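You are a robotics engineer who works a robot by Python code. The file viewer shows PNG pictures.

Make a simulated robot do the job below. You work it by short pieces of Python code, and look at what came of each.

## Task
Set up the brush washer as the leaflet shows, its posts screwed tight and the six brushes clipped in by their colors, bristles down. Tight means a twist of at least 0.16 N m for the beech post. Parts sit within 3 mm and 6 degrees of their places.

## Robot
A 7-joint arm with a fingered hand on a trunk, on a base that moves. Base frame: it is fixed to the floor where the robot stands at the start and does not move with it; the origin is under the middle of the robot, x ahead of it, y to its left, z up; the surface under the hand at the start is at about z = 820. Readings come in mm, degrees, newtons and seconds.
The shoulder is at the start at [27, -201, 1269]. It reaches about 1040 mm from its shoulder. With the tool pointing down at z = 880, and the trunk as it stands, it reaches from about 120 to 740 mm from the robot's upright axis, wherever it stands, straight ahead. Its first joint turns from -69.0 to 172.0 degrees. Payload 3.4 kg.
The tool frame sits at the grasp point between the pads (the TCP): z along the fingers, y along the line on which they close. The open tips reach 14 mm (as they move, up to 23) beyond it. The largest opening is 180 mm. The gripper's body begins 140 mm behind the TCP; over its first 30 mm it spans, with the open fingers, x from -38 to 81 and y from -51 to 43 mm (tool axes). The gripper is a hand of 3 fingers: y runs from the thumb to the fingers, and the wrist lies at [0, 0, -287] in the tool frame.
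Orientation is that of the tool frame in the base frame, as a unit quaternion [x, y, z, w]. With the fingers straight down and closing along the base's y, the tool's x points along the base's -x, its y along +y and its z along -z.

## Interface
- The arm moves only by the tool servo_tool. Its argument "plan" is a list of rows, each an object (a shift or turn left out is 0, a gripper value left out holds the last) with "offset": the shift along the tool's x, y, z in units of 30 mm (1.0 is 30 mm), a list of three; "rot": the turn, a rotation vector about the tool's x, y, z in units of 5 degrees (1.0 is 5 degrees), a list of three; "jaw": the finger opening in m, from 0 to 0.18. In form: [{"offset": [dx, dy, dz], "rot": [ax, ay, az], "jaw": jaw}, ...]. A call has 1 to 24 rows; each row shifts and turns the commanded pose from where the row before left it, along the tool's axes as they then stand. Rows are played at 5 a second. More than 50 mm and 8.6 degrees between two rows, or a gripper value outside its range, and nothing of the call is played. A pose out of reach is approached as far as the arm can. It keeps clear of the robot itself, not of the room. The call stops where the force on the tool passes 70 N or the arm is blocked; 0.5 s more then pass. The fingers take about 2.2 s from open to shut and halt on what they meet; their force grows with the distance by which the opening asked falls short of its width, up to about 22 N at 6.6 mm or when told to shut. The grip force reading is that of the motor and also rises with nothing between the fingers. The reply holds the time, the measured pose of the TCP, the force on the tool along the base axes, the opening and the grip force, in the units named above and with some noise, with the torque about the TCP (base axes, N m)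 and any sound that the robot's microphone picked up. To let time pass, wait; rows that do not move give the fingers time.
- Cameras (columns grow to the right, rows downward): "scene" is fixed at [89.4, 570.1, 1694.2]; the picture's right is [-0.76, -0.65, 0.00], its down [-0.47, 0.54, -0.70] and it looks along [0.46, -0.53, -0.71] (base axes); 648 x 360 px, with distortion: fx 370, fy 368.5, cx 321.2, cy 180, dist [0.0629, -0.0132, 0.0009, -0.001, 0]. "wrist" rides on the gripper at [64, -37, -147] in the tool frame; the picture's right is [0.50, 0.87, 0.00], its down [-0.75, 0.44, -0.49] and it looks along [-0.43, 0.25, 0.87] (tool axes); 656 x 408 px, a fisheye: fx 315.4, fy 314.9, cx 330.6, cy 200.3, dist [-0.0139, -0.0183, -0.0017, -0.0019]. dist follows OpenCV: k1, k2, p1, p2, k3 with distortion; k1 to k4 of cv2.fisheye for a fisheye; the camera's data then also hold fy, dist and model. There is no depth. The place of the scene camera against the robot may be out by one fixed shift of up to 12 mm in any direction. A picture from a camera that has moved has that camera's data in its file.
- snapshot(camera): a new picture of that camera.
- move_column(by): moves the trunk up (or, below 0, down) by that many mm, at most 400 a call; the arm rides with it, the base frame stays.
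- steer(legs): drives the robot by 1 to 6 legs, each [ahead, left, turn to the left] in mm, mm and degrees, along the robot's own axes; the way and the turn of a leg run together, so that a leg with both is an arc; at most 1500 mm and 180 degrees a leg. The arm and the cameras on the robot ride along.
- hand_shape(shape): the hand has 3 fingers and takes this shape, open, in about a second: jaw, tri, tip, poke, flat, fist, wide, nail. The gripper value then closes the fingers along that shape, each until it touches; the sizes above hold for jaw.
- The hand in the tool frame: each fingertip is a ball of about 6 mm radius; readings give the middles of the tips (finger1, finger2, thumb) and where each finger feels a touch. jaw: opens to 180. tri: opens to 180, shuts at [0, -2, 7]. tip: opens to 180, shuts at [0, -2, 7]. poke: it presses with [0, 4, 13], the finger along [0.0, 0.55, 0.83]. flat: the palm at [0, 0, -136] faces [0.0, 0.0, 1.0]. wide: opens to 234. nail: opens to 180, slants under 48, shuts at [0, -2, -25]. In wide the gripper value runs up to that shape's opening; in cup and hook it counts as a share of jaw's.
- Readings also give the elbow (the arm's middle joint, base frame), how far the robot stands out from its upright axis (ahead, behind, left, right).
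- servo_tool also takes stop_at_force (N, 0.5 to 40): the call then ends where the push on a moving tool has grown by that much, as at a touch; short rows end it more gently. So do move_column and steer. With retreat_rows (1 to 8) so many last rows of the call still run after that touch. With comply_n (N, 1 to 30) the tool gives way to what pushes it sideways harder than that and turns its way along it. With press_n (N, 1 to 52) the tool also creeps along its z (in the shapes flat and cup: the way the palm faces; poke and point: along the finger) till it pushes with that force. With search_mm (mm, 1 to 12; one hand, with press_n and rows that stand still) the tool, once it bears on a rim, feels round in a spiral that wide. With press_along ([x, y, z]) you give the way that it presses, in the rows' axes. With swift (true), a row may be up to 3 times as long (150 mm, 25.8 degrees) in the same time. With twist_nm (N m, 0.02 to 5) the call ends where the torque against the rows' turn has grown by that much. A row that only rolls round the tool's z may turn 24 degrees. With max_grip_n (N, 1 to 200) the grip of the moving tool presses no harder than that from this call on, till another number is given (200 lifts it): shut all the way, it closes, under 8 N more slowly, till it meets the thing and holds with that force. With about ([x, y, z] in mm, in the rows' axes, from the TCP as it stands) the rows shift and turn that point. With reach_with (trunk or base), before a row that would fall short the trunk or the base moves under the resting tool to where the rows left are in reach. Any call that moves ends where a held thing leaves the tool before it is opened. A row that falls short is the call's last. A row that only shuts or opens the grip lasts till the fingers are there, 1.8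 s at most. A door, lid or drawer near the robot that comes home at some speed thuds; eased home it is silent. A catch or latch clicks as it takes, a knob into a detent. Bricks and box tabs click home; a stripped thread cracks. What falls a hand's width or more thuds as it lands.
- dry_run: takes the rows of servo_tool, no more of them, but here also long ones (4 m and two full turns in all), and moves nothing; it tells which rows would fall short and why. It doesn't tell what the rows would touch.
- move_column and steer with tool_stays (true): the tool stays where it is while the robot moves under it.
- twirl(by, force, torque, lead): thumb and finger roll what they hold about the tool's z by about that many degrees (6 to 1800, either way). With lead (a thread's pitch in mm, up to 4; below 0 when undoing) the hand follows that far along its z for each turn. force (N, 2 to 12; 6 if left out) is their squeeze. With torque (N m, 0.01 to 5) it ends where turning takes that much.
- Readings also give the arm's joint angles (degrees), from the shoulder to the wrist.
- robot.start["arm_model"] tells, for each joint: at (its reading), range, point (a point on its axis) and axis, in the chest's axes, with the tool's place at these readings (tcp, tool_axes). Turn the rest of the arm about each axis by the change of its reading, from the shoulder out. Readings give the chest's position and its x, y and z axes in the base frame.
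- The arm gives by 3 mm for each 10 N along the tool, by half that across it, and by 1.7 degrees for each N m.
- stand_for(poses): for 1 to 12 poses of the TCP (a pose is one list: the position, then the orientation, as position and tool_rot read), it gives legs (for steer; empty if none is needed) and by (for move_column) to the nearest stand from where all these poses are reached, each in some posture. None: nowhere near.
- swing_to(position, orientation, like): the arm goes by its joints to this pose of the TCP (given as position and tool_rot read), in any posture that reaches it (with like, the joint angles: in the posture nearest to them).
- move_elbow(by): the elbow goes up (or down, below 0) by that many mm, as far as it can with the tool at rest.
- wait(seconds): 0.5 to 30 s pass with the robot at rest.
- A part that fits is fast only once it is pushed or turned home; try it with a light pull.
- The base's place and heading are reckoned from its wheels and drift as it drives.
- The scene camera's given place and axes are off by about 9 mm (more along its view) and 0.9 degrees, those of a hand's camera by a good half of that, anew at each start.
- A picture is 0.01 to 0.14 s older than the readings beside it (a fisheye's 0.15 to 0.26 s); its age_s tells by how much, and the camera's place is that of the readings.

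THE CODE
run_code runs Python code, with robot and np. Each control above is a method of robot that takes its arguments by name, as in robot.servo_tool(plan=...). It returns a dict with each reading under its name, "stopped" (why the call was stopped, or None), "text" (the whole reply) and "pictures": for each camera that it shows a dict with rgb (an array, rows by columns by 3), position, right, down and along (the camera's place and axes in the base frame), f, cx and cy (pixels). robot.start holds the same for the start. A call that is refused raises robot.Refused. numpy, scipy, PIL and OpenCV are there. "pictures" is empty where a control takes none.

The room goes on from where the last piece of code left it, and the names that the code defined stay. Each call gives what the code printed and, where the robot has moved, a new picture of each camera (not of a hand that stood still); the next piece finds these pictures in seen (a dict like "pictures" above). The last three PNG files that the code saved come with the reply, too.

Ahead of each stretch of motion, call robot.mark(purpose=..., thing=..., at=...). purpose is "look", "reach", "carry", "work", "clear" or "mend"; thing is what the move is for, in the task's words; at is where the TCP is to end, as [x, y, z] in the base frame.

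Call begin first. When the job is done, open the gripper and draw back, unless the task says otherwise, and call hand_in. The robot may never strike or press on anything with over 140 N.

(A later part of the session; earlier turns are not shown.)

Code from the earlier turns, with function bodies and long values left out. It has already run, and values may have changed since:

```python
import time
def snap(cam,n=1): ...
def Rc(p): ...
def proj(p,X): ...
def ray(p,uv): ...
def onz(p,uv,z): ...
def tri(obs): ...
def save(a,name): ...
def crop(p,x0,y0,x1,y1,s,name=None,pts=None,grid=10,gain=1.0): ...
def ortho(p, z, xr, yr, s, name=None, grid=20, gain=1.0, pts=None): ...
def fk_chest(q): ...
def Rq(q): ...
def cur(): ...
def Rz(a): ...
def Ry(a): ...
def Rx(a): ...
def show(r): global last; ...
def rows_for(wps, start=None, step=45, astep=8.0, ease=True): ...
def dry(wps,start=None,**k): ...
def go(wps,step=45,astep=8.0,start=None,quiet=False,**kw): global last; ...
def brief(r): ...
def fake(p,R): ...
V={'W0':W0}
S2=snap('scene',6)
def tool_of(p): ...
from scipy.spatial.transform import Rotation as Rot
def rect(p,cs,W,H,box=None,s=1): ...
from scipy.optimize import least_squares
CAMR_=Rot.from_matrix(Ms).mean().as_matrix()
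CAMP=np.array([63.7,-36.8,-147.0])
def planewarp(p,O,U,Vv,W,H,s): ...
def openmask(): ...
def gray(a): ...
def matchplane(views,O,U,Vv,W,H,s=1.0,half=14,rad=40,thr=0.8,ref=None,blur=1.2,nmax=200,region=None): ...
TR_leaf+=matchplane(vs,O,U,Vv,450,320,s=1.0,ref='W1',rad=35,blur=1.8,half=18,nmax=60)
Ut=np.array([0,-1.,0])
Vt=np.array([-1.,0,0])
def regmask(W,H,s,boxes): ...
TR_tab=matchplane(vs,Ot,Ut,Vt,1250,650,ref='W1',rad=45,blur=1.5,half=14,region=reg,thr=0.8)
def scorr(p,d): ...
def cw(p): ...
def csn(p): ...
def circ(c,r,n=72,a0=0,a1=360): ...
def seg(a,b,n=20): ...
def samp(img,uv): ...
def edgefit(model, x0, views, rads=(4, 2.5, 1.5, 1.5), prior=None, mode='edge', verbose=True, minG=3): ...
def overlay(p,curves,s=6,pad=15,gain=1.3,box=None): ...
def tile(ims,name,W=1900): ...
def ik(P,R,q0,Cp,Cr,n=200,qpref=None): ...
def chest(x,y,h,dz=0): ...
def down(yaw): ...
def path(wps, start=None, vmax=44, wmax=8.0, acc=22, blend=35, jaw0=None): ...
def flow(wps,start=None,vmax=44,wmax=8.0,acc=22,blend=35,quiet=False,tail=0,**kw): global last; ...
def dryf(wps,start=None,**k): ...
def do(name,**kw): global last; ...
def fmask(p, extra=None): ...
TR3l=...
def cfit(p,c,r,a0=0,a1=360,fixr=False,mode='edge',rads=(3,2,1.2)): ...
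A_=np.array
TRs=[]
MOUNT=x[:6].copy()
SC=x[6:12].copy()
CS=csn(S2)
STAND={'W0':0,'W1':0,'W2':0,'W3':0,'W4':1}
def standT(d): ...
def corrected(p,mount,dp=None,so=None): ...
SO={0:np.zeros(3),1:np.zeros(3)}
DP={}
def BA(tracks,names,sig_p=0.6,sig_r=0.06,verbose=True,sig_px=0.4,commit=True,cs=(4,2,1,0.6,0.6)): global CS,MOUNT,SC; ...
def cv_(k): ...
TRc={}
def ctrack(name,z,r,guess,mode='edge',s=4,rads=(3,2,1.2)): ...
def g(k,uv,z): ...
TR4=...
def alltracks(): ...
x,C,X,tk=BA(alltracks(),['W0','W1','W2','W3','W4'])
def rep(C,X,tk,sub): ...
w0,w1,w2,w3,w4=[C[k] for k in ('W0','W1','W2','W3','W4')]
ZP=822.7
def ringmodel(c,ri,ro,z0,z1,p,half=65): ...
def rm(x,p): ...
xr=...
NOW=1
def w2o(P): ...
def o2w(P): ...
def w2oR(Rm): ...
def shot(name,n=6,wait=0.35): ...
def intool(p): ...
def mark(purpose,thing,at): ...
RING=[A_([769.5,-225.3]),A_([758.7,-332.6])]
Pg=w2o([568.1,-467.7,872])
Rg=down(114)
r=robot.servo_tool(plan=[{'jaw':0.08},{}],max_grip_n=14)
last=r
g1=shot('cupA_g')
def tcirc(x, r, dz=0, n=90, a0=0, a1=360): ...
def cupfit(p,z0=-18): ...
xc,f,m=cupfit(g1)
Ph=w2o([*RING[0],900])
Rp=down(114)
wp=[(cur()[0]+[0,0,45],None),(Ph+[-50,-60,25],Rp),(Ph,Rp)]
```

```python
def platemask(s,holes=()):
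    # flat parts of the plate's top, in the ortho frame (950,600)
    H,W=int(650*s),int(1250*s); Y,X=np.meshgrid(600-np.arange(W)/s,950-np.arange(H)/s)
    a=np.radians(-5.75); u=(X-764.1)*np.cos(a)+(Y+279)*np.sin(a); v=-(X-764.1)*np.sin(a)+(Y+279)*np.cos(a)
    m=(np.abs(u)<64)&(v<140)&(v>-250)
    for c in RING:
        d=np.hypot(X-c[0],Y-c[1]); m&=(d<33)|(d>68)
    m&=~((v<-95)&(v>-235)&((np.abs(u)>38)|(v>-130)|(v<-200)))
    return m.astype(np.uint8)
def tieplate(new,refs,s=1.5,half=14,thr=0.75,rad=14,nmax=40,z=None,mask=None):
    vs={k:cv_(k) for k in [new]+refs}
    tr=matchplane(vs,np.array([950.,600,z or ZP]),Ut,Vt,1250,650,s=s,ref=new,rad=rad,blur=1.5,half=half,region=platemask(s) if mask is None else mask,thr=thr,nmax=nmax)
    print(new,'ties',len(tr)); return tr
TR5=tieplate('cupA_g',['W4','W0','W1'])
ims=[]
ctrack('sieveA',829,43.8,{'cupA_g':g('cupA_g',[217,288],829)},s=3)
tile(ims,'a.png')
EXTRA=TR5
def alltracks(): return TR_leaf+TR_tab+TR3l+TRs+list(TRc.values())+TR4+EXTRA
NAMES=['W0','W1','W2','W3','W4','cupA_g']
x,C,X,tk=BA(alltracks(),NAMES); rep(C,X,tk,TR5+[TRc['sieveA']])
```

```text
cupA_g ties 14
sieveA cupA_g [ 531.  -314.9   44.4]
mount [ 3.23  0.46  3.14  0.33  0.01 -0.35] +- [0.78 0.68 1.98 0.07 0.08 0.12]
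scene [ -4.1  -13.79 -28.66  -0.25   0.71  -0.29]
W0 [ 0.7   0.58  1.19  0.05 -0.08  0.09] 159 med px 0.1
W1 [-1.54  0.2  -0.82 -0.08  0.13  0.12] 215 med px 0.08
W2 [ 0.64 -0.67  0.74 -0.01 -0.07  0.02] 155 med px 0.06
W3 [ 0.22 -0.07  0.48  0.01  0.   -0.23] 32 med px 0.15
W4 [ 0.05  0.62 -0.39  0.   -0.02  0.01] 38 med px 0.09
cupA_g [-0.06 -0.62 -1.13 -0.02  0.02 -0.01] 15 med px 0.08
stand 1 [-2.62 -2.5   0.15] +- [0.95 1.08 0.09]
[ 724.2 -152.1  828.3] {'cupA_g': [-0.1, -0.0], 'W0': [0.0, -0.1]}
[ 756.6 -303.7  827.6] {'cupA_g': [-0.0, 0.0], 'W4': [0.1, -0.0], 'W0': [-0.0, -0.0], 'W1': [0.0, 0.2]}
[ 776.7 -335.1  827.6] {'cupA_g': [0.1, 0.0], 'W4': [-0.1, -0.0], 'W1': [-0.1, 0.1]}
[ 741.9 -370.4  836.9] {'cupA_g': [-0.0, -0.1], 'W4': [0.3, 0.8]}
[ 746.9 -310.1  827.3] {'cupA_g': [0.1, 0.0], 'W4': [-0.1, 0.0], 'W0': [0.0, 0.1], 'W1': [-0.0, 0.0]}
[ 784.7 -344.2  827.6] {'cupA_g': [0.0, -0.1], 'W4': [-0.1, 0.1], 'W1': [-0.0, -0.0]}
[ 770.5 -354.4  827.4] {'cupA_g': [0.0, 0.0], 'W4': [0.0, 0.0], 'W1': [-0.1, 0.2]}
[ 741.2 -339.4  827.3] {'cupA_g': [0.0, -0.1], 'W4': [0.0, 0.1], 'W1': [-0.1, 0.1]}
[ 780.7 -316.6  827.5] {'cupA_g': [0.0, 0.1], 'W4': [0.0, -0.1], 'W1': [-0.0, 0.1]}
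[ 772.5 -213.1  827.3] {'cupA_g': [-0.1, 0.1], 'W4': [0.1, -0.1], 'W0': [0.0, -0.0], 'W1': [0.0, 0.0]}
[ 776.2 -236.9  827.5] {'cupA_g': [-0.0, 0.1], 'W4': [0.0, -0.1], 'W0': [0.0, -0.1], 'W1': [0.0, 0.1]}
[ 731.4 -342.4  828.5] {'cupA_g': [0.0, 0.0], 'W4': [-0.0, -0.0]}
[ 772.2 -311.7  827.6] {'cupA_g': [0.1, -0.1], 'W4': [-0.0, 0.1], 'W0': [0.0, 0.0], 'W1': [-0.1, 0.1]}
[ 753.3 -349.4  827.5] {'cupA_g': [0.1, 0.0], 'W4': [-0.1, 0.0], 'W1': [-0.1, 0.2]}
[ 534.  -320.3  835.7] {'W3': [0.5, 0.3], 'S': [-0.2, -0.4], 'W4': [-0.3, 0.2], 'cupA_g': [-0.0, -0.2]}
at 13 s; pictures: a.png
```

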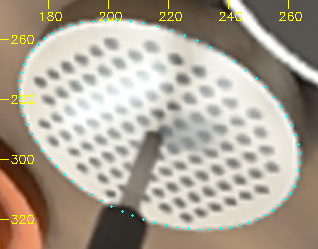

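```python
INTR=np.zeros(3)   # f scale (%), cx, cy
def corrected(p,mount,dp=None,so=None,intr=None):
    raw=p.get('raw',p); t,R=tool_of(raw)
    if dp is not None:
        t=t+dp[:3]; R=Rot.from_rotvec(np.radians(dp[3:])).as_matrix()@R
    if so is not None:
        Rs,ts=standT(so); t=Rs@t+ts; R=Rs@R
    M=R@Rot.from_rotvec(np.radians(mount[3:])).as_matrix()@CAMR_
    q=dict(raw); q['raw']=raw; q['position']=t+R@(CAMP+mount[:3]); q['right'],q['down'],q['along']=M.T; q['T']=(t,R)
    it=INTR if intr is None else intr
    q['f']=raw['f']*(1+it[0]/100); q['fy']=raw['fy']*(1+it[0]/100); q['cx']=raw['cx']+it[1]; q['cy']=raw['cy']+it[2]
    return q
TOOLOBS=[(A_([-39.8,22.5,7.3]),A_([324.7,245.8]),1.3)]
KNOWNZ=[]
def BA(tracks,names,sig_p=0.6,sig_r=0.06,verbose=True,sig_px=0.25,commit=True,cs=(3,1.5,0.8,0.5),sig_i=(0.7,2,2),toolobs=True):
    global MOUNT,SC,CS,INTR
    n=len(names); st=sorted({STAND[k] for k in names}-{0}); o=15+6*n
    def so(x,s): return None if s==0 else x[o+3*st.index(s):o+3*st.index(s)+3]
    def cams(x):
        C={k:corrected(V[k],x[:6],x[15+6*i:21+6*i],so(x,STAND[k]),x[12:15]) for i,k in enumerate(names)}; C['S']=scorr(S2,x[6:12]); return C
    x=np.r_[MOUNT,SC,INTR,np.concatenate([DP.get(k,np.zeros(6)) for k in names]),np.concatenate([SO[s] for s in st]) if st else []]
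    keys=names+['S']
    tracks=[t for t in tracks if sum(k in t for k in keys)>1]
    idx={k:[i for i,t in enumerate(tracks) if k in t] for k in keys}
    keys=[k for k in keys if idx[k]]
    uv={k:np.array([tracks[i][k] for i in idx[k]]) for k in keys}
    w0_={k:np.array([tracks[i].get('w',1.) for i in idx[k]]) for k in keys}
    wt={k:w0_[k].copy() for k in keys}
    kz=[(i,t['z']) for i,t in enumerate(tracks) if 'z' in t]
    rcache={}
    def pts(C,x):
        key=tuple(x[12:15])
        if key not in rcache: rcache[key]={k:ray(C[k],uv[k])@Rc(C[k]) for k in keys}
        rl=rcache[key]
        A=np.zeros((len(tracks),3,3)); b=np.zeros((len(tracks),3))
        rs={k:rl[k]@Rc(C[k]).T for k in keys}; X=None
        for it in range(2):
            A[:]=np.eye(3)*1e-12; b[:]=0
            for k in rs:
                r=rs[k]; w=wt[k]*(1 if X is None else (500/np.linalg.norm(X[idx[k]]-C[k]['position'],axis=1))**2)
                M=(np.eye(3)-r[:,:,None]*r[:,None,:])*np.reshape(w,(-1,1,1)); A[idx[k]]+=M; b[idx[k]]+=M@C[k]['position']
            X=np.linalg.solve(A,b[:,:,None])[:,:,0]
        return X
    def errs(x):
        C=cams(x); X=pts(C,x); return {k:proj(C[k],X[idx[k]])-uv[k] for k in keys},X,C
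    pri=np.r_[[3,3,3,.35,.35,.35],[12,12,12,.8,.8,.8],sig_i,np.tile([sig_p]*3+[sig_r]*3,n),np.tile([15,15,1.5],len(st))]
    def tob(x,C):
        f=dict(C[names[0]]); f['position']=CAMP+x[:3]; f['right'],f['down'],f['along']=(Rot.from_rotvec(np.radians(x[3:6])).as_matrix()@CAMR_).T
        return np.concatenate([(proj(f,P)[0]-u)/s for P,u,s in TOOLOBS])
    def f(x):
        e,X,C=errs(x); return np.r_[np.concatenate([(e[k]*np.sqrt(wt[k])[:,None]).ravel() for k in e])/sig_px,x/pri,tob(x,C)*toolobs,[(X[i,2]-z[0])/z[1] for i,z in kz]]
    for it,c in enumerate(cs):
        e,_,_=errs(x)
        for k in e:
            cc=c if (it>0 or k in DP or k=='S') else 20
            wt[k]=w0_[k]/(1+(np.linalg.norm(e[k],axis=1)/cc)**2)**2+1e-6
        s=least_squares(f,x,method='lm',max_nfev=8*len(x),ftol=1e-5); x=s.x
    e,X,C=errs(x); cov=np.linalg.inv(s.jac.T@s.jac); sd=np.sqrt(np.diag(cov))
    if verbose:
        print('mount',x[:6].round(2),'+-',sd[:6].round(2)); print('scene',x[6:12].round(2),'intr',x[12:15].round(2),'+-',sd[12:15].round(2),'tool obs',tob(x,C).round(1),'cost',round(s.cost,1))
        for i,k in enumerate(names): print(k,x[15+6*i:21+6*i].round(2),len(idx[k]),'med px',np.median(np.linalg.norm(e[k],axis=1)).round(2) if k in e else None)
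        for s_ in st: print('stand',s_,so(x,s_).round(2),'+-',so(sd,s_).round(2))
    if commit:
        MOUNT=x[:6].copy(); SC=x[6:12].copy(); CS=C['S']; INTR=x[12:15].copy()
        for i,k in enumerate(names): DP[k]=x[15+6*i:21+6*i].copy()
        for s_ in st: SO[s_]=so(x,s_).copy()
    return x,C,X,tracks
x,C,X,tk=BA(alltracks(),NAMES,toolobs=False,commit=False); rep(C,X,tk,TR5[1:3])
x,C,X,tk=BA(alltracks(),NAMES,sig_i=(0.01,0.02,0.02),commit=False); rep(C,X,tk,TR5[1:3])
x,C,X,tk=BA(alltracks(),NAMES); rep(C,X,tk,TR5[1:3]+list(TRc.values()))
```

```text
mount [ 2.33  0.52  2.75  0.18  0.19 -0.4 ] +- [0.83 0.63 1.94 0.11 0.1  0.14]
scene [ -3.03 -13.38 -28.19  -0.26   0.75  -0.32] intr [-0.01  1.04 -0.09] +- [0.13 0.63 0.5 ] tool obs [2.2 4.6] cost 132.7
W0 [ 0.72  0.62  1.31  0.04 -0.09  0.16] 159 med px 0.09
W1 [-1.52  0.1  -0.58 -0.07  0.18  0.16] 215 med px 0.07
W2 [ 0.67 -0.67  0.4  -0.01 -0.09  0.03] 155 med px 0.06
W3 [ 0.14 -0.01  0.2   0.01  0.02 -0.35] 32 med px 0.1
W4 [-0.05  0.73 -0.15  0.   -0.03 -0.  ] 38 med px 0.08
cupA_g [ 0.05 -0.74 -1.11 -0.01 -0.    0.01] 15 med px 0.07
stand 1 [-2.63 -2.45  0.16] +- [0.9  0.97 0.08]
[ 756.4 -303.3  828.3] {'cupA_g': [-0.0, 0.1], 'W4': [0.1, -0.1], 'W0': [-0.1, -0.1], 'W1': [0.1, 0.1]}
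[ 776.6 -334.6  828.3] {'cupA_g': [0.0, 0.0], 'W4': [-0.1, -0.0], 'W1': [-0.0, 0.0]}
mount [ 2.16  1.02 -1.12  0.34  0.11 -0.43] +- [0.56 0.57 1.15 0.05 0.06 0.11]
scene [ -4.75 -13.61 -25.21  -0.31   0.75  -0.19] intr [-0.  0. -0.] +- [0.01 0.02 0.02] tool obs [1.5 1.3] cost 138.8
W0 [ 0.37  0.31  1.33  0.04 -0.07  0.14] 159 med px 0.09
W1 [-1.93  0.02 -0.71 -0.09  0.19  0.16] 215 med px 0.06
W2 [ 1.16 -0.69  0.49  0.   -0.11  0.07] 155 med px 0.06
W3 [ 0.42  0.4   0.17  0.02  0.02 -0.37] 32 med px 0.11
W4 [-0.08  0.74 -0.13 -0.   -0.03  0.01] 38 med px 0.08
cupA_g [ 0.08 -0.74 -1.1  -0.01 -0.   -0.  ] 15 med px 0.08
stand 1 [-1.86 -1.95  0.11] +- [0.85 0.93 0.07]
[ 756.4 -302.6  831.8] {'cupA_g': [-0.0, 0.1], 'W4': [0.1, -0.0], 'W0': [-0.1, -0.1], 'W1': [0.1, 0.1]}
[ 776.6 -333.9  831.8] {'cupA_g': [0.1, 0.0], 'W4': [-0.1, -0.0], 'W1': [-0.0, 0.0]}
mount [ 2.07  0.99 -0.97  0.21  0.2  -0.49] +- [0.69 0.57 1.24 0.11 0.1  0.13]
scene [ -4.52 -13.43 -24.97  -0.3    0.76  -0.21] intr [-0.01  0.91 -0.07] +- [0.13 0.63 0.5 ] tool obs [1.6 1.4] cost 137.7
W0 [ 0.3   0.32  1.32  0.03 -0.08  0.16] 159 med px 0.09
W1 [-1.92 -0.01 -0.67 -0.08  0.18  0.16] 215 med px 0.07
W2 [ 1.19 -0.68  0.53  0.01 -0.1   0.04] 155 med px 0.06
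W3 [ 0.44  0.41  0.12  0.01  0.02 -0.35] 32 med px 0.1
W4 [-0.07  0.73 -0.16 -0.   -0.03 -0.  ] 38 med px 0.08
cupA_g [ 0.07 -0.73 -1.08 -0.01 -0.    0.01] 15 med px 0.07
stand 1 [-1.93 -1.89  0.15] +- [0.87 0.95 0.08]
[ 756.3 -302.6  832. ] {'cupA_g': [-0.0, 0.1], 'W4': [0.1, -0.1], 'W0': [-0.1, -0.1], 'W1': [0.1, 0.1]}
[ 776.5 -333.8  832.1] {'cupA_g': [0.0, 0.0], 'W4': [-0.1, -0.0], 'W1': [-0.0, 0.0]}
[ 533.8 -319.4  839.6] {'W3': [0.2, 0.1], 'S': [-0.2, -0.3], 'W4': [-0.3, 0.0], 'cupA_g': [0.0, -0.1]}
[ 398.6 -309.2  838. ] {'W0': [-0.1, 0.3], 'W3': [-0.0, 0.2], 'S': [-0.1, -0.0], 'W4': [0.2, -0.2]}
[ 568.3 -464.3  899.7] {'W0': [0.0, 0.2], 'W4': [0.1, 0.0]}
[ 382.8 -451.9  899. ] {'W3': [0.0, 0.0], 'W4': [-0.0, -0.0]}
[ 556.  -198.   846.6] {'W0': [-0.1, 0.1], 'W3': [0.0, 0.0], 'S': [-0.0, 0.3]}
[ 408.  -184.2  846.2] {'W0': [-0.1, 0.0], 'W3': [0.0, 0.1], 'S': [-0.0, 0.3]}
at 13 s; pictures: none, as the robot has not moved
```

```python
def intool(p):
    f=dict(p); f['position']=CAMP+MOUNT[:3]; M=Rot.from_rotvec(np.radians(MOUNT[3:])).as_matrix()@CAMR_; f['right'],f['down'],f['along']=M.T; return f
ZP=831.5
w0,w1,w2,w3,w4,g1=[C[k] for k in NAMES]
xr=edgefit(rm,[767.5,-224,757,-329,47.5,51,840],[w0,w1,w4,g1],rads=(4,3,2,1.5,1.2),prior=[20,20,20,20,3,3,5])
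RING=[xr[0:2].copy(),xr[2:4].copy()]
f=intool(g1); f.pop('mask')
def cupm(x,p): return [(tcirc(x,x[5]),'edge'),(tcirc(x,x[6]),'edge')]
xc=edgefit(cupm,[0,1,-27,0,0,46.3,44.6],[f],rads=(2.2,2,1.5,1.2),prior=[20,20,20,0.1,0.1,2,2])
tile([overlay(f,cupm(xc,f)+[tcirc(xc,xc[5],70,30,-80,20)],s=5,pad=10)],'a.png')
Ph=w2o([*RING[0],898]); Rp=down(114)
mark('carry','cup',Ph)
flow([(cur()[0]+[0,0,50],None),(Ph+[-40,-50,25],Rp),(Ph,Rp)])
h1=shot('cupA_h')
crop(h1,0,0,656,408,2.8,'b.png',grid=20)
```

```text
[ 767.7 -223.1  757.5 -329.5   47.8   51.4  840.8] n 781 med 0.11
[  0.3   0.3 -27.9  -0.8   0.5  46.5  44.5] n 145 med 0.22
t 15.5 stopped: None | pos [769.4, -222.0, 897.3] z [ 0. -0. -1.] y [-0.913 -0.408  0.   ] F [0.4, 0.1, -2.3] T [0.01, 0.01, 0.01] open 86.0 gf 13.9
   q [85.1, 8.5, -90.3, 37.4, -92.9, 84.3, 0.8] tips [[43.6, 24.2, 7.2], [-43.7, 24.5, 7.3], [-0.3, -48.0, 6.1]]
    {'touch': [[39.6, 24.0, 7.4], [-40.7, 23.7, 6.7], [0.0, -44.4, 6.3]], "joints allow a turn about the tool's z of": [170.0, -170.0]}
at 16 s; pictures: scene, wrist, a.png, b.png
```

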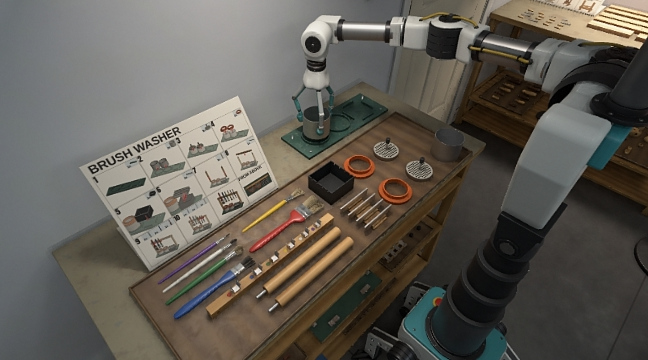

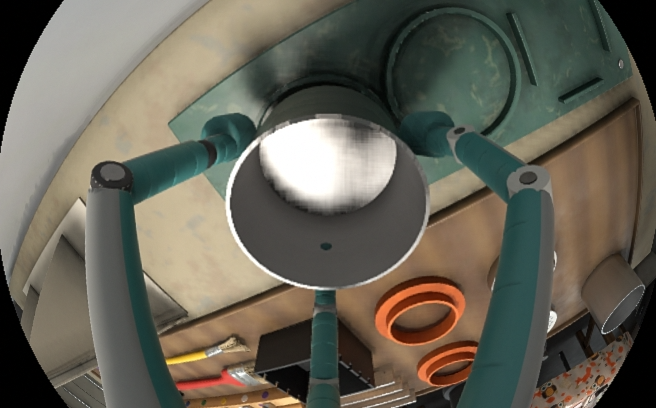

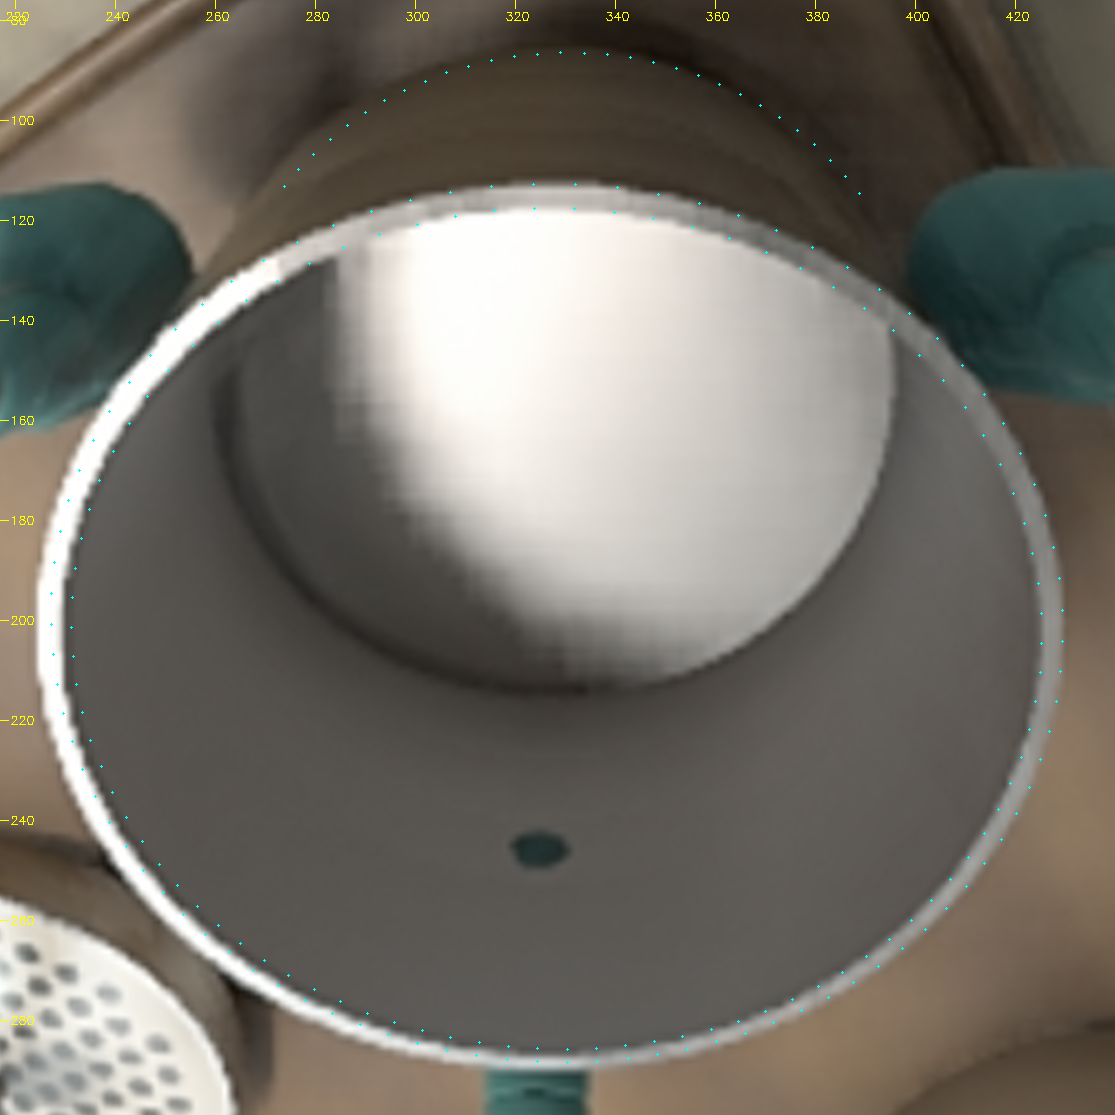

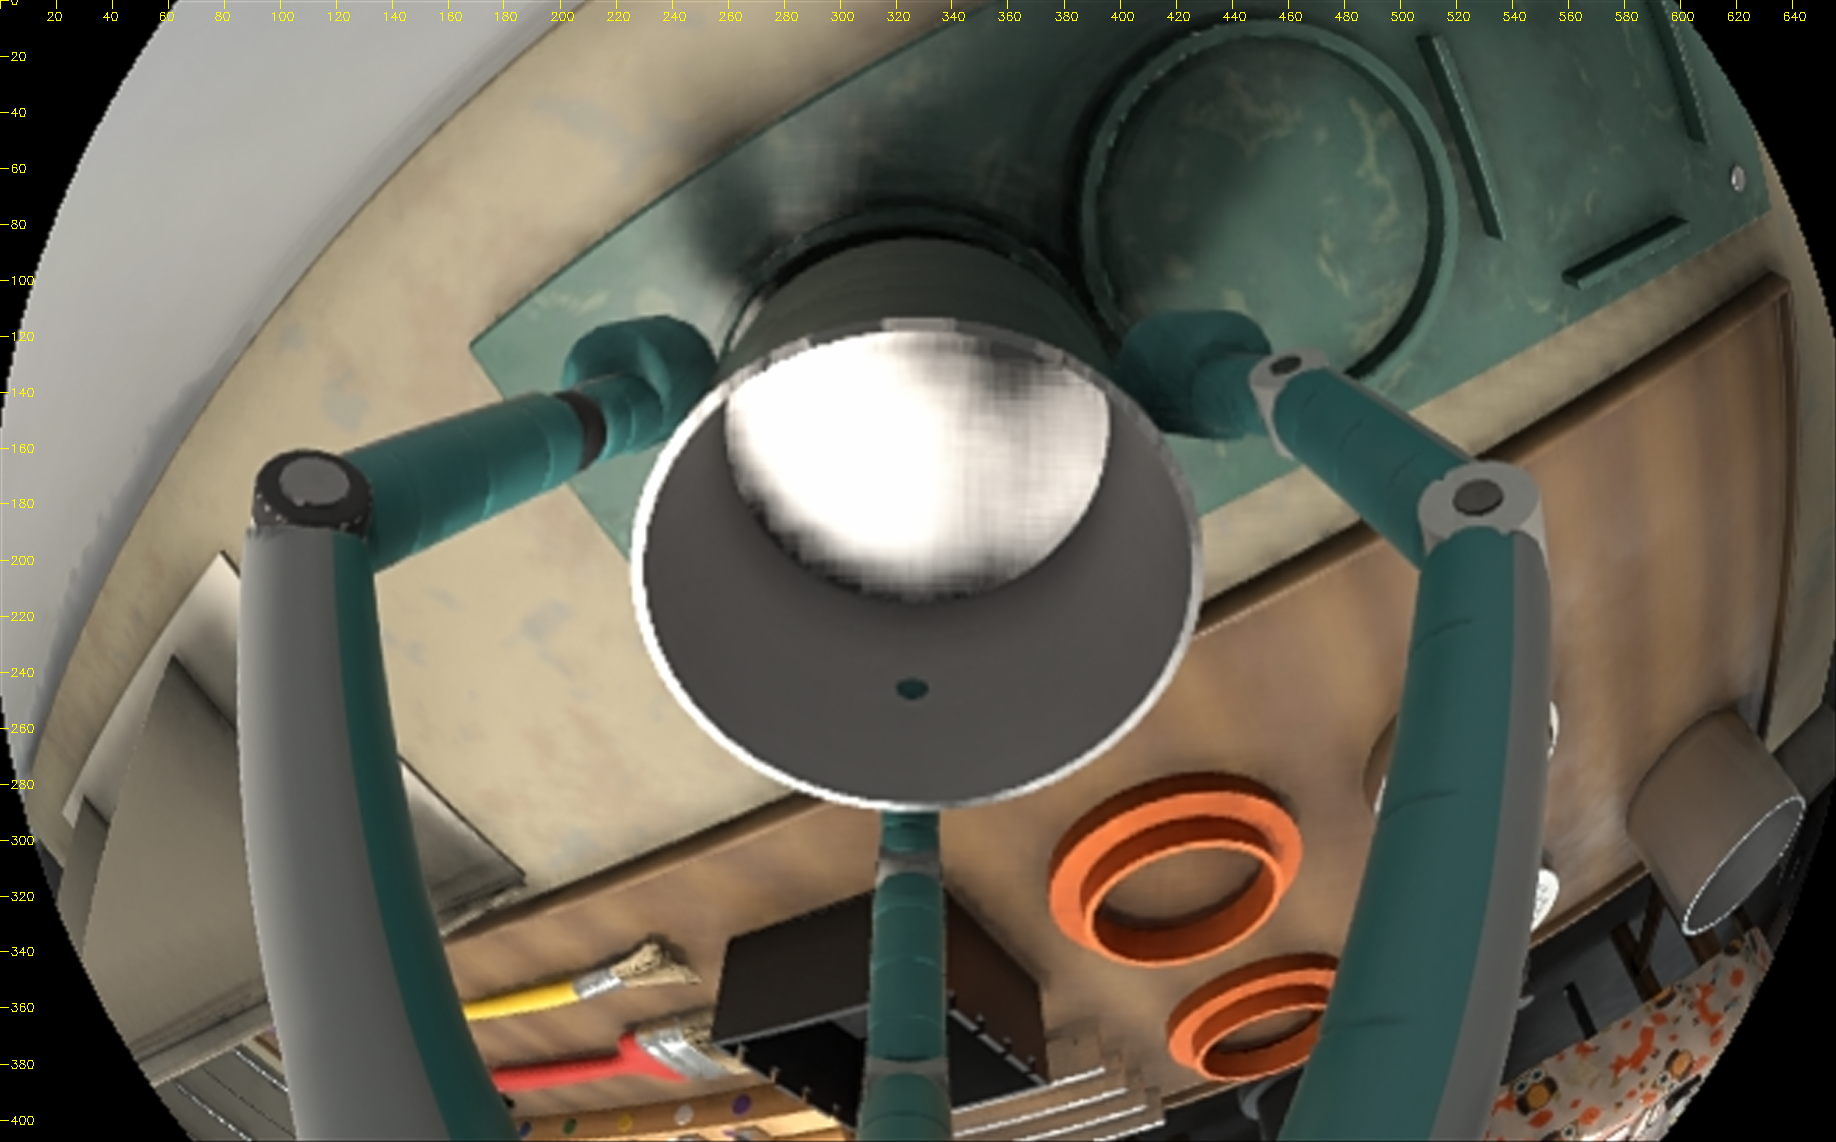

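```python
f=intool(h1); f.pop('mask')
def cupm(x,p): return [(tcirc(x,x[5],0,60,60,300),'+'),(tcirc(x,x[6],0,60,60,300),'-'),(tcirc(x,x[5],0,30,-60,60),'+')]
xc=edgefit(cupm,[0.3,1,-27.9,0,0,46.8,44.8],[f],rads=(3,2,1.5,1.2),prior=[20,20,20,0.02,0.02,0.5,0.5])
TR6=tieplate('cupA_h',['W4','W0','W1','cupA_g']); EXTRA=TR5+TR6
NAMES.append('cupA_h')
x,C,X,tk=BA(alltracks(),NAMES,sig_p=1.0,sig_r=0.15); rep(C,X,tk,TR6)
h1=C['cupA_h']
tile([overlay(f,cupm(xc,f)+[tcirc(xc,xc[5],70,30,-80,20)],s=4,pad=10)],'a.png')
```

```text
[ -0.2   0.4 -28.3   0.4  -0.   46.9  44.7] n 147 med 0.19
cupA_h ties 10
mount [ 1.52  1.63 -1.36  0.27  0.21 -0.39] +- [0.82 0.75 1.36 0.13 0.12 0.15]
scene [ -4.66 -11.1  -22.45  -0.29   0.83  -0.21] intr [-0.03  0.11  0.01] +- [0.14 0.7  0.52] tool obs [1.1 0.5] cost 94.2
W0 [ 0.03 -0.24  1.43  0.03 -0.1   0.18] 159 med px 0.09
W1 [-1.68 -0.13 -0.1  -0.1   0.3   0.22] 222 med px 0.05
W2 [ 1.27 -0.33 -0.01  0.   -0.16  0.12] 155 med px 0.04
W3 [ 0.42  0.78 -0.17  0.06 -0.02 -0.52] 32 med px 0.08
W4 [-0.02  1.3   0.41 -0.05 -0.03  0.03] 46 med px 0.09
cupA_g [ 0.03 -0.89 -1.25  0.03 -0.03  0.  ] 23 med px 0.08
cupA_h [-0.01 -0.42 -0.16 -0.   -0.01  0.01] 10 med px 0.04
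stand 1 [-1.49 -2.48  0.03] +- [1.23 1.22 0.14]
[ 747.6 -362.8  830.4] {'cupA_h': [-0.0, -0.0], 'W1': [-0.0, -0.0]}
[ 770.5 -353.4  830.6] {'cupA_h': [0.0, 0.0], 'W4': [0.0, 0.1], 'W1': [-0.0, 0.1], 'cupA_g': [0.0, -0.1]}
[ 741.1 -338.5  830.7] {'cupA_h': [-0.0, -0.0], 'W4': [0.1, 0.1], 'W1': [-0.0, -0.1], 'cupA_g': [-0.1, -0.1]}
[ 784.6 -339.2  830.9] {'cupA_h': [-0.0, 0.0], 'W4': [0.0, 0.1], 'cupA_g': [-0.0, -0.1]}
[ 731.9 -341.1  831. ] {'cupA_h': [0.0, -0.1], 'W4': [-0.1, 0.1], 'W1': [-0.1, 0.4], 'cupA_g': [0.1, 0.2]}
[ 717.3 -416.4  830.6] {'cupA_h': [0.0, -0.0], 'cupA_g': [0.0, 0.0]}
[ 753.7 -347.2  830.7] {'cupA_h': [-0.0, 0.1], 'W4': [-0.0, -0.1], 'W1': [-0.0, 0.0], 'cupA_g': [0.0, -0.0]}
[ 787.4 -329.9  830.9] {'cupA_h': [0.0, -0.1], 'W4': [0.1, 0.2], 'W1': [-0.0, 0.0], 'cupA_g': [-0.0, 0.1]}
[ 774.  -304.4  830.6] {'cupA_h': [0.0, 0.0], 'W4': [-0.1, 0.1], 'cupA_g': [0.0, -0.1]}
[ 761.1 -362.   830.7] {'cupA_h': [-0.0, 0.1], 'W4': [0.1, -0.1], 'W1': [-0.0, 0.1]}
at 16 s; pictures: a.png
```

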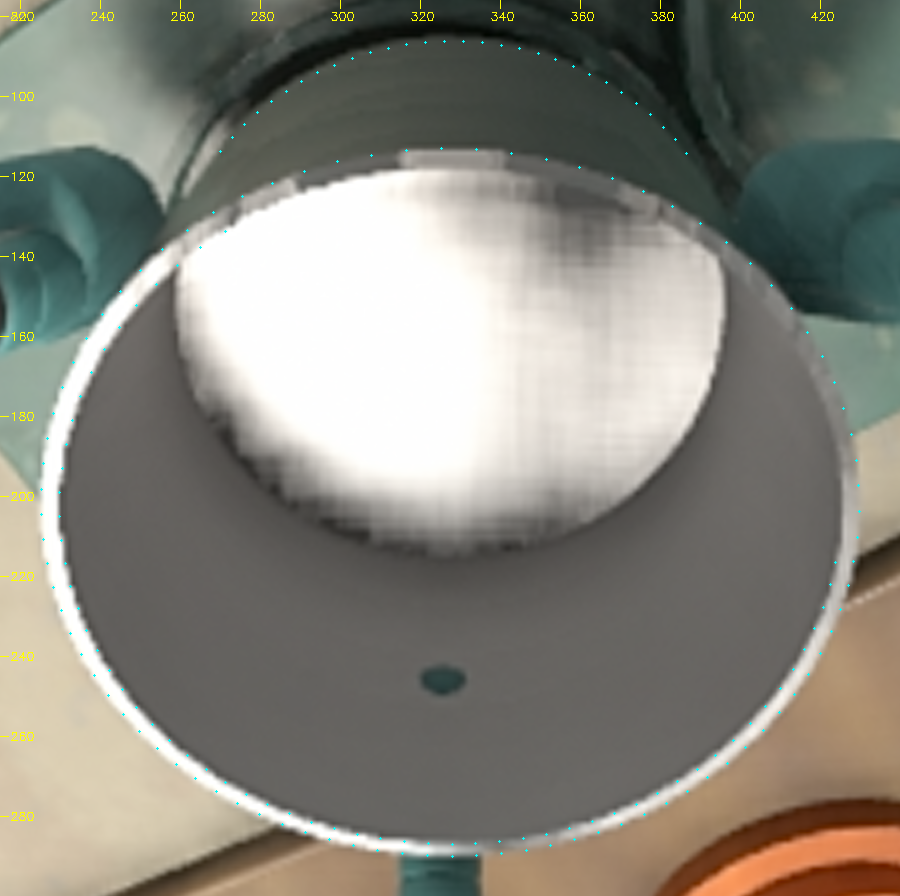

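```python
ZP=830.7
w0,w1,w2,w3,w4,g1,h1=[C[k] for k in NAMES]
xr=edgefit(rm,[767.7,-223.1,757.5,-329.5,47.8,51.4,839.8],[w0,w1,w4,g1],rads=(3,2,1.5,1.2),prior=[20,20,20,20,3,3,5])
RING=[xr[0:2].copy(),xr[2:4].copy()]; RI,RO,ZR=xr[4:7]
f=intool(h1); f.pop('mask')
def cupm(x,p): return [(tcirc(x,x[5],0,60,60,300),'+'),(tcirc(x,x[6],0,60,60,300),'-'),(tcirc(x,x[5],0,30,-60,60),'+'),(tcirc(x,x[5],x[7],30,-75,15),'edge')]
xc=edgefit(cupm,[-0.3,0.7,-28.3,0,0,46.9,44.8,72],[f],rads=(2,1.5,1.2),prior=[20,20,20,0.2,0.2,0.3,0.3,5])
t,R=h1['T']; foot=t+R@tcirc(xc,0,xc[7],2)[0]; print('foot',foot.round(1),'ring',RING[0])
hh=dict(h1); hh.pop('mask')
m2=lambda x,p:[(circ((x[0],x[1],ZR),RO,30,-90,10),'+'),(circ((x[0],x[1],ZR),RI,30,-90,10),'-')]
x2=edgefit(m2,RING[0],[hh],rads=(2,1.5,1.2),minG=1)
crop(h1,240,0,530,150,6.4,'a.png',gain=1.9,pts=proj(h1,np.vstack([circ((*RING[0],ZR),RO),circ((*RING[0],ZR),RI),circ((*RING[1],ZR),RO),circ((*RING[1],ZR),RI),t+tcirc(xc,xc[5],xc[7],30,-75,15)@R.T])))
```

```text
[ 768.4 -223.   757.9 -329.8   47.7   51.7  840. ] n 780 med 0.11
[ -0.5   1.3 -28.7   0.9   0.   47.   44.7  72.9] n 177 med 0.11
foot [ 766.6 -225.6  854. ] ring [ 768.3879612  -222.97377952]
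[ 767.6 -222.5] n 25 med 0.36
at 16 s; pictures: a.png
```

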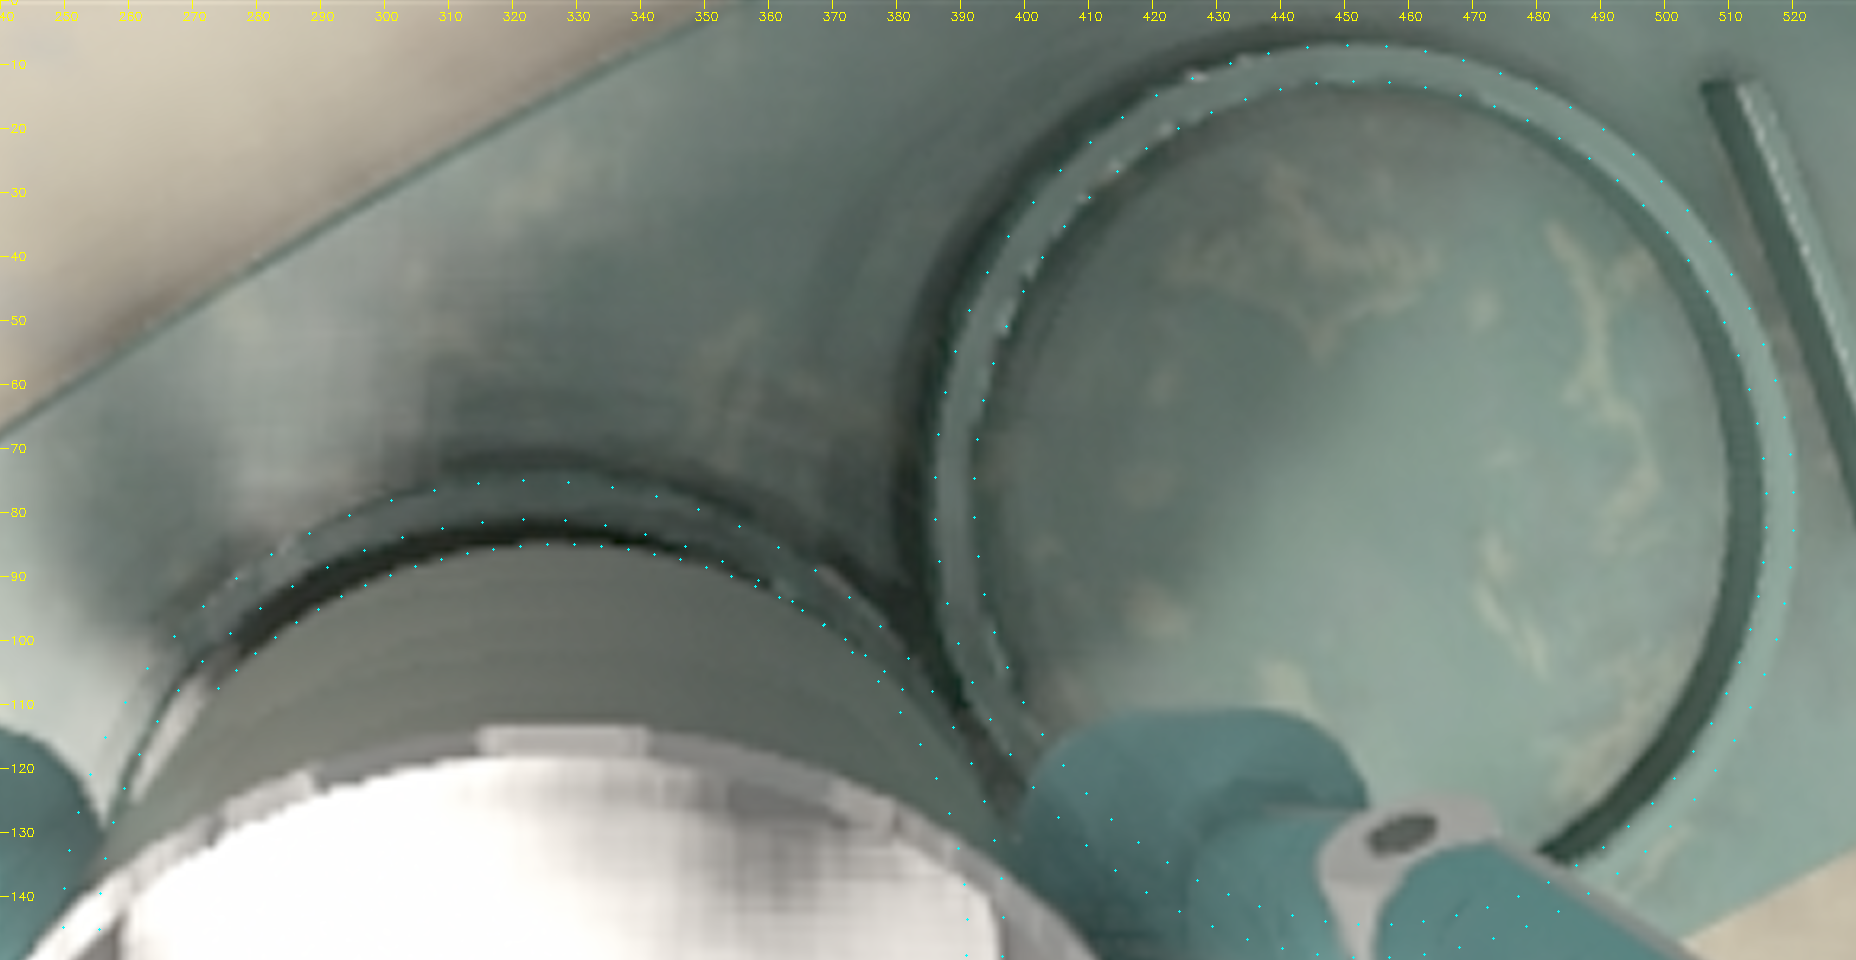

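```python
def rel(steps,**kw):
    # steps: list of (dx,dy,dz) in the base frame [, jaw]
    global last
    R=cur()[1]; rows=[]
    for s in steps:
        row={'offset':(R.T@np.array(s[:3],float)/30).tolist()}
        if len(s)>3: row['jaw']=s[3]/1000
        rows.append(row)
    r=robot.servo_tool(plan=rows,**kw); last=r; brief(r); return r
r=rel([(1.7,2.6,-4),(0,0,-5),(0,0,-4),(0,0,-4),(0,0,-4),(0,0,-3),(0,0,-2),(0,0,-2)],stop_at_force=4)
print(r['text'])
```

```text
t 17.6 stopped: stopped in row 8: the force on the tool changed by as much as was asked; the commanded pose now lies on the row's line, as far along as the tool got | pos [770.4, -219.8, 876.8] z [ 0. -0. -1.] y [-0.913 -0.408  0.   ] F [-0.1, 0.9, 0.1] T [0.0, 0.03, 0.0] open 85.9 gf 14.0
   q [83.6, 7.0, -90.6, 34.6, -93.3, 82.7, -0.3] tips [[43.6, 24.2, 7.2], [-43.5, 26.7, 6.5], [-0.2, -47.7, 7.3]]
    {'touch': [[39.8, 24.4, 7.1], [-40.9, 24.3, 7.0], [0.3, -45.0, 6.8]], "joints allow a turn about the tool's z of": [170.0, -170.0], 'stopped in row 8': "the force on the tool changed by as much as was asked; the commanded pose now lies on the row's line, as far along as the tool got"}
time_s: 17.6
position: [770.4, -219.8, 876.8]
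tool_rot: [0.839, -0.544, 0.0, 0.0]
force: [-0.1, 0.9, 0.1]
wrist_torque: [0.0, 0.03, 0.0]
opening: 85.9
gripper_force: 14.0
shape: jaw
fingertips: [[43.6, 24.2, 7.2], [-43.5, 26.7, 6.5], [-0.2, -47.7, 7.3]]
touch: [[39.8, 24.4, 7.1], [-40.9, 24.3, 7.0], [0.3, -45.0, 6.8]]
joint angles: [83.6, 7.0, -90.6, 34.6, -93.3, 82.7, -0.3]
elbow: [457.5, -390.6, 1217.3]
joints allow a turn about the tool's z of: [170.0, -170.0]
trunk travel left (down, up): [-375.0, 168.0]
robot x, y, heading: [65.3, -144.3, -4.0]
stands out: [796.0, 281.0, 269.0, 289.0]
chest position: [77.7, -147.8, 1267.9]
chest axes: [[0.997, -0.0717, -0.0281], [0.0718, 0.9974, 0.0025], [0.0279, -0.0045, 0.9996]]
stopped in row 8: the force on the tool changed by as much as was asked; the commanded pose now lies on the row's line, as far along as the tool got
at 18 s; pictures: scene, wrist
```

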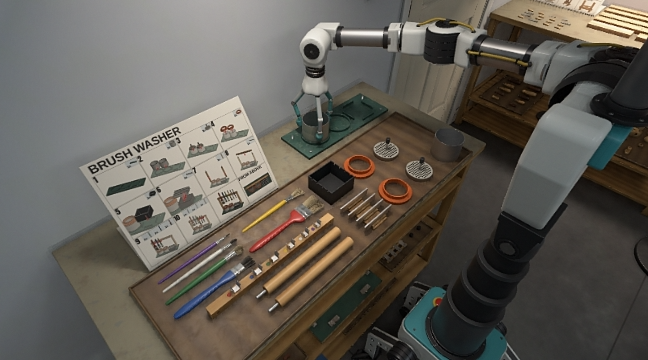

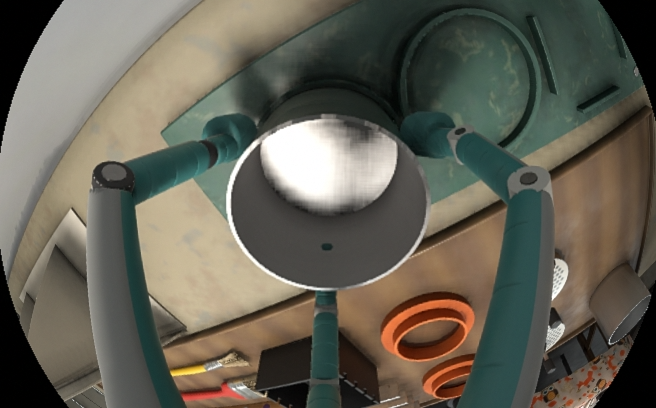

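```python
h2=shot('cupA_s')
def platepose(name,refs=None,half=14,thr=0.75,store=True,verbose=True):
    # pose error of this view from the plate's texture (reference points from the bundle)
    vs={name:cv_(name)}; vs.update({k:cv_(k) for k in (refs or ['cupA_h','W4','cupA_g','W1'])})
    tr=matchplane(vs,np.array([950.,600,ZP]),Ut,Vt,1250,650,s=1.5,ref=name,rad=14,blur=1.5,half=half,region=platemask(1.5),thr=thr,nmax=60)
    P=[];u=[]
    for t in tr:
        ks=[k for k in t if k!=name]; q=np.array([onz(vs[k],t[k],ZP)[0] for k in ks]); P.append(np.median(q,0)); u.append(t[name])
    return fitpose(name,np.array(P),np.array(u),store,verbose)
def fitpose(name,P,u,store=True,verbose=True,sp=1.5,sr=0.2):
    so=SO[STAND[name]] if STAND[name] else None
    f=lambda d:np.r_[((proj(corrected(V[name],MOUNT,d,so),P)-u)/0.25).ravel(),d[:3]/sp,d[3:]/sr]
    s=least_squares(f,np.zeros(6),loss='soft_l1'); 
    if verbose: print(name,'pose corr',s.x.round(2),'n',len(P),'med px',np.median(np.abs(s.fun[:-6])*0.25).round(2))
    if store: DP[name]=s.x
    return cv_(name)
h2=platepose('cupA_s')
f=intool(h2); f.pop('mask')
xc2=edgefit(cupm,xc,[f],rads=(3,2,1.5,1.2),prior=[20,20,20,0.3,0.3,0.05,0.05,0.1])
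t,R=h2['T']; print('rim',(t+R@xc2[:3]).round(1),'foot',(t+R@tcirc(xc2,0,xc2[7],2)[0]).round(1))
crop(h2,240,0,530,150,6.4,'a.png',gain=1.9)
```

```text
cupA_s pose corr [ 0.73  0.7  -0.42 -0.06  0.05  0.13] n 19 med px 0.11
[ -0.8   1.5 -28.4  -0.1  -0.2  47.   44.8  72.8] n 181 med 0.21
rim [ 768.8 -222.7  905.3] foot [ 768.4 -222.6  832.5]
at 18 s; pictures: a.png
```

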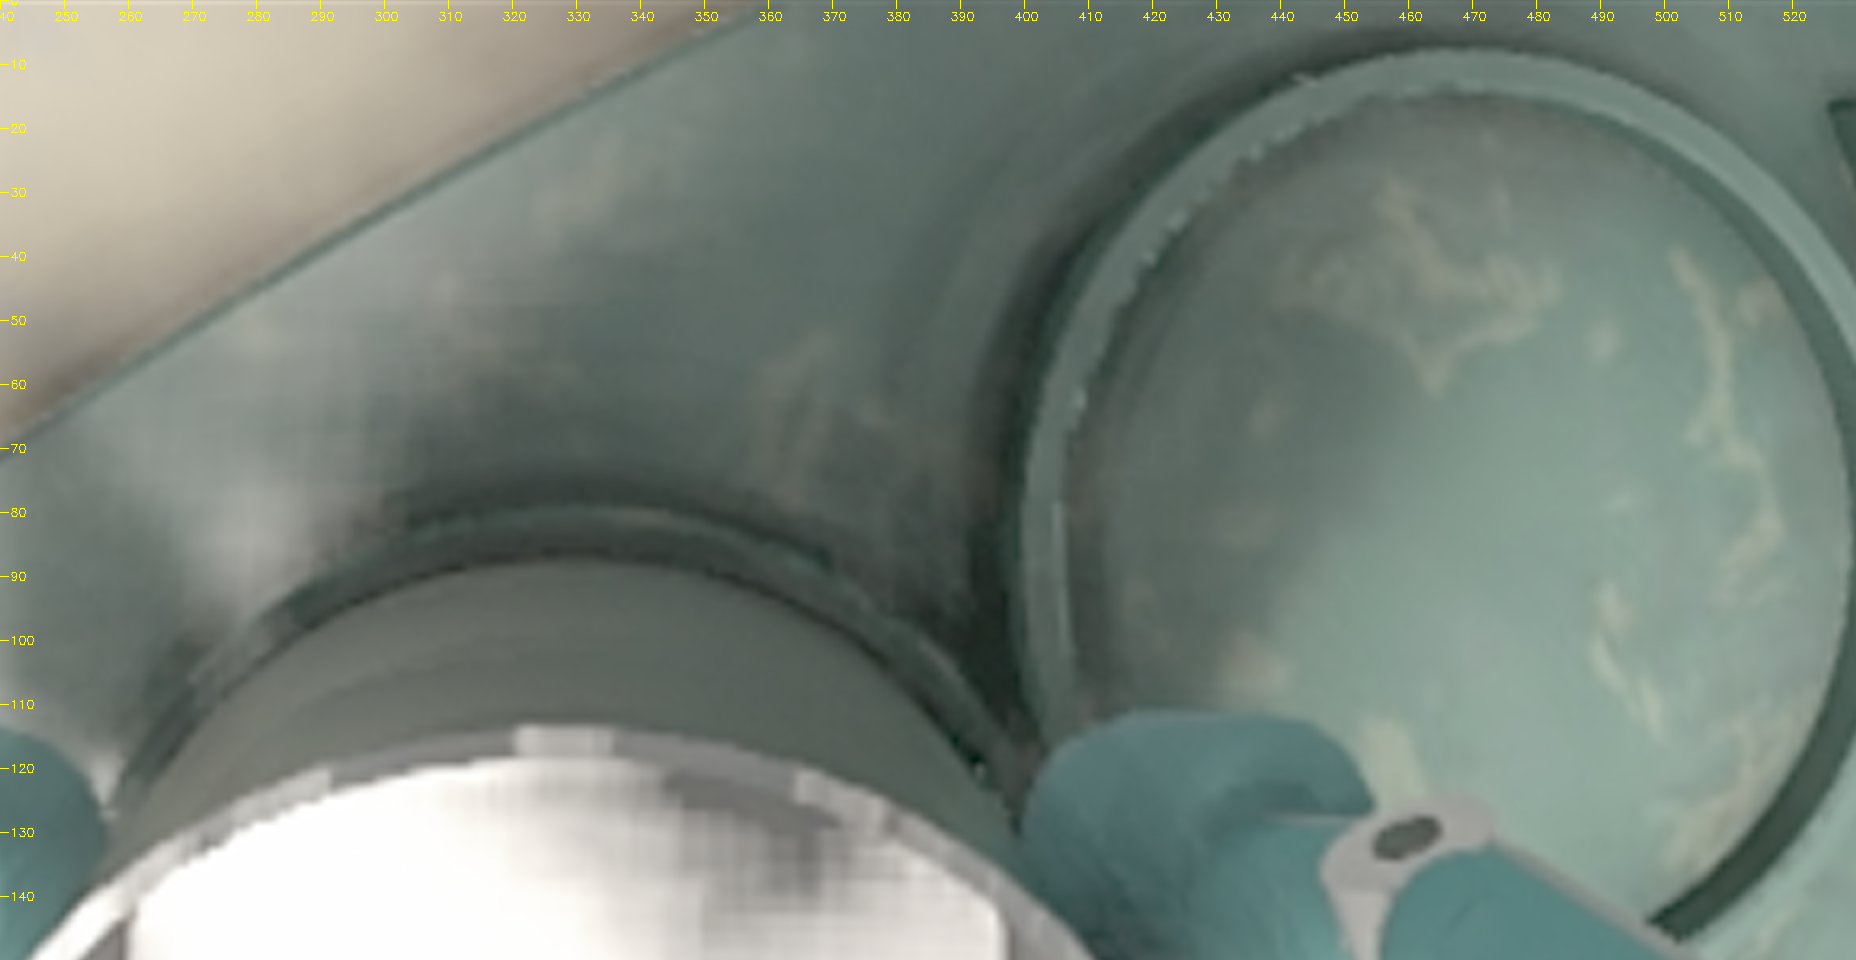

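```python
def jaw(mm,n=1,**kw):
    global last
    r=robot.servo_tool(plan=[{'jaw':mm/1000}]+[{}]*(n-1),**kw); last=r; brief(r); return r
P0=cur()[0]
mark('clear','cup',P0+[0,0,65])
jaw(122)
Pg=w2o([382.8,-451.9,872])
mark('reach','cup',Pg)
flow([(P0+[0,0,75],None,122),(Pg+[0,0,80],down(114),124),(Pg,None)],blend=28)
print('off',cur()[0]-Pg)
jaw(80,2,max_grip_n=14)
Ph=w2o([*RING[1],897])+[0.5,0,0]
mark('carry','cup',Ph)
flow([(cur()[0]+[0,0,75],None),(Ph+[-50,-25,45],down(114)),(Ph,None)])
h=shot('cupB_h')
crop(h,0,0,656,408,2.8,'b.png',grid=20,gain=1.3)
```

```text
t 18.9 stopped: None | pos [770.4, -219.9, 876.8] z [ 0. -0. -1.] y [-0.913 -0.408  0.   ] F [-0.3, -0.2, -0.5] T [0.01, 0.0, 0.02] open 121.4 gf 0.0
   q [83.6, 7.2, -90.6, 34.9, -93.3, 82.7, -0.3] tips [[57.8, 34.1, 6.5], [-57.8, 33.8, 7.4], [-0.3, -67.5, 7.0]]
    {'mean force': [0.08, 0.08, 0.05], "joints allow a turn about the tool's z of": [170.0, -170.0]}
t 23.0 stopped: None | pos [383.5, -450.8, 875.0] z [ 0. -0. -1.] y [-0.913 -0.408  0.   ] F [0.0, 0.2, -0.8] T [-0.01, -0.05, -0.01] open 121.8 gf 0.0
   q [77.5, 76.6, -92.8, 125.9, -102.5, 79.0, 22.5] tips [[59.4, 34.0, 6.7], [-57.5, 34.2, 8.2], [-0.3, -67.5, 7.0]]
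    {"joints allow a turn about the tool's z of": [150.0, -190.0]}
off [-0.72349514 -1.47160745  3.        ]
t 24.5 stopped: None | pos [383.2, -450.5, 875.0] z [ 0. -0. -1.] y [-0.913 -0.408  0.   ] F [1.1, -0.9, 0.9] T [0.04, 0.0, 0.03] open 86.3 gf 14.2
   q [77.5, 76.3, -92.7, 125.8, -102.4, 79.1, 22.6] tips [[42.5, 25.5, 6.6], [-44.9, 27.0, 7.4], [-0.1, -47.9, 7.9]]
    {'mean force': [0.22, 0.02, 0.06], 'touch': [[40.1, 23.0, 6.9], [-42.0, 24.5, 7.0], [-1.0, -45.2, 6.9]], "joints allow a turn about the tool's z of": [150.0, -190.0]}
t 27.7 stopped: None | pos [759.8, -324.4, 892.9] z [-0.005  0.003 -1.   ] y [-0.913 -0.408  0.003] F [-0.1, -0.2, -1.9] T [-0.03, -0.02, -0.03] open 86.1 gf 14.4
   q [84.1, 20.5, -88.9, 45.2, -93.9, 84.2, -3.4] tips [[42.5, 25.5, 6.6], [-44.3, 26.7, 6.4], [-0.4, -49.3, 6.9]]
    {'touch': [[39.2, 23.3, 6.3], [-43.1, 23.7, 7.4], [-0.4, -44.7, 7.3]], "joints allow a turn about the tool's z of": [170.0, -160.0]}
at 28 s; pictures: scene, wrist, b.png
```

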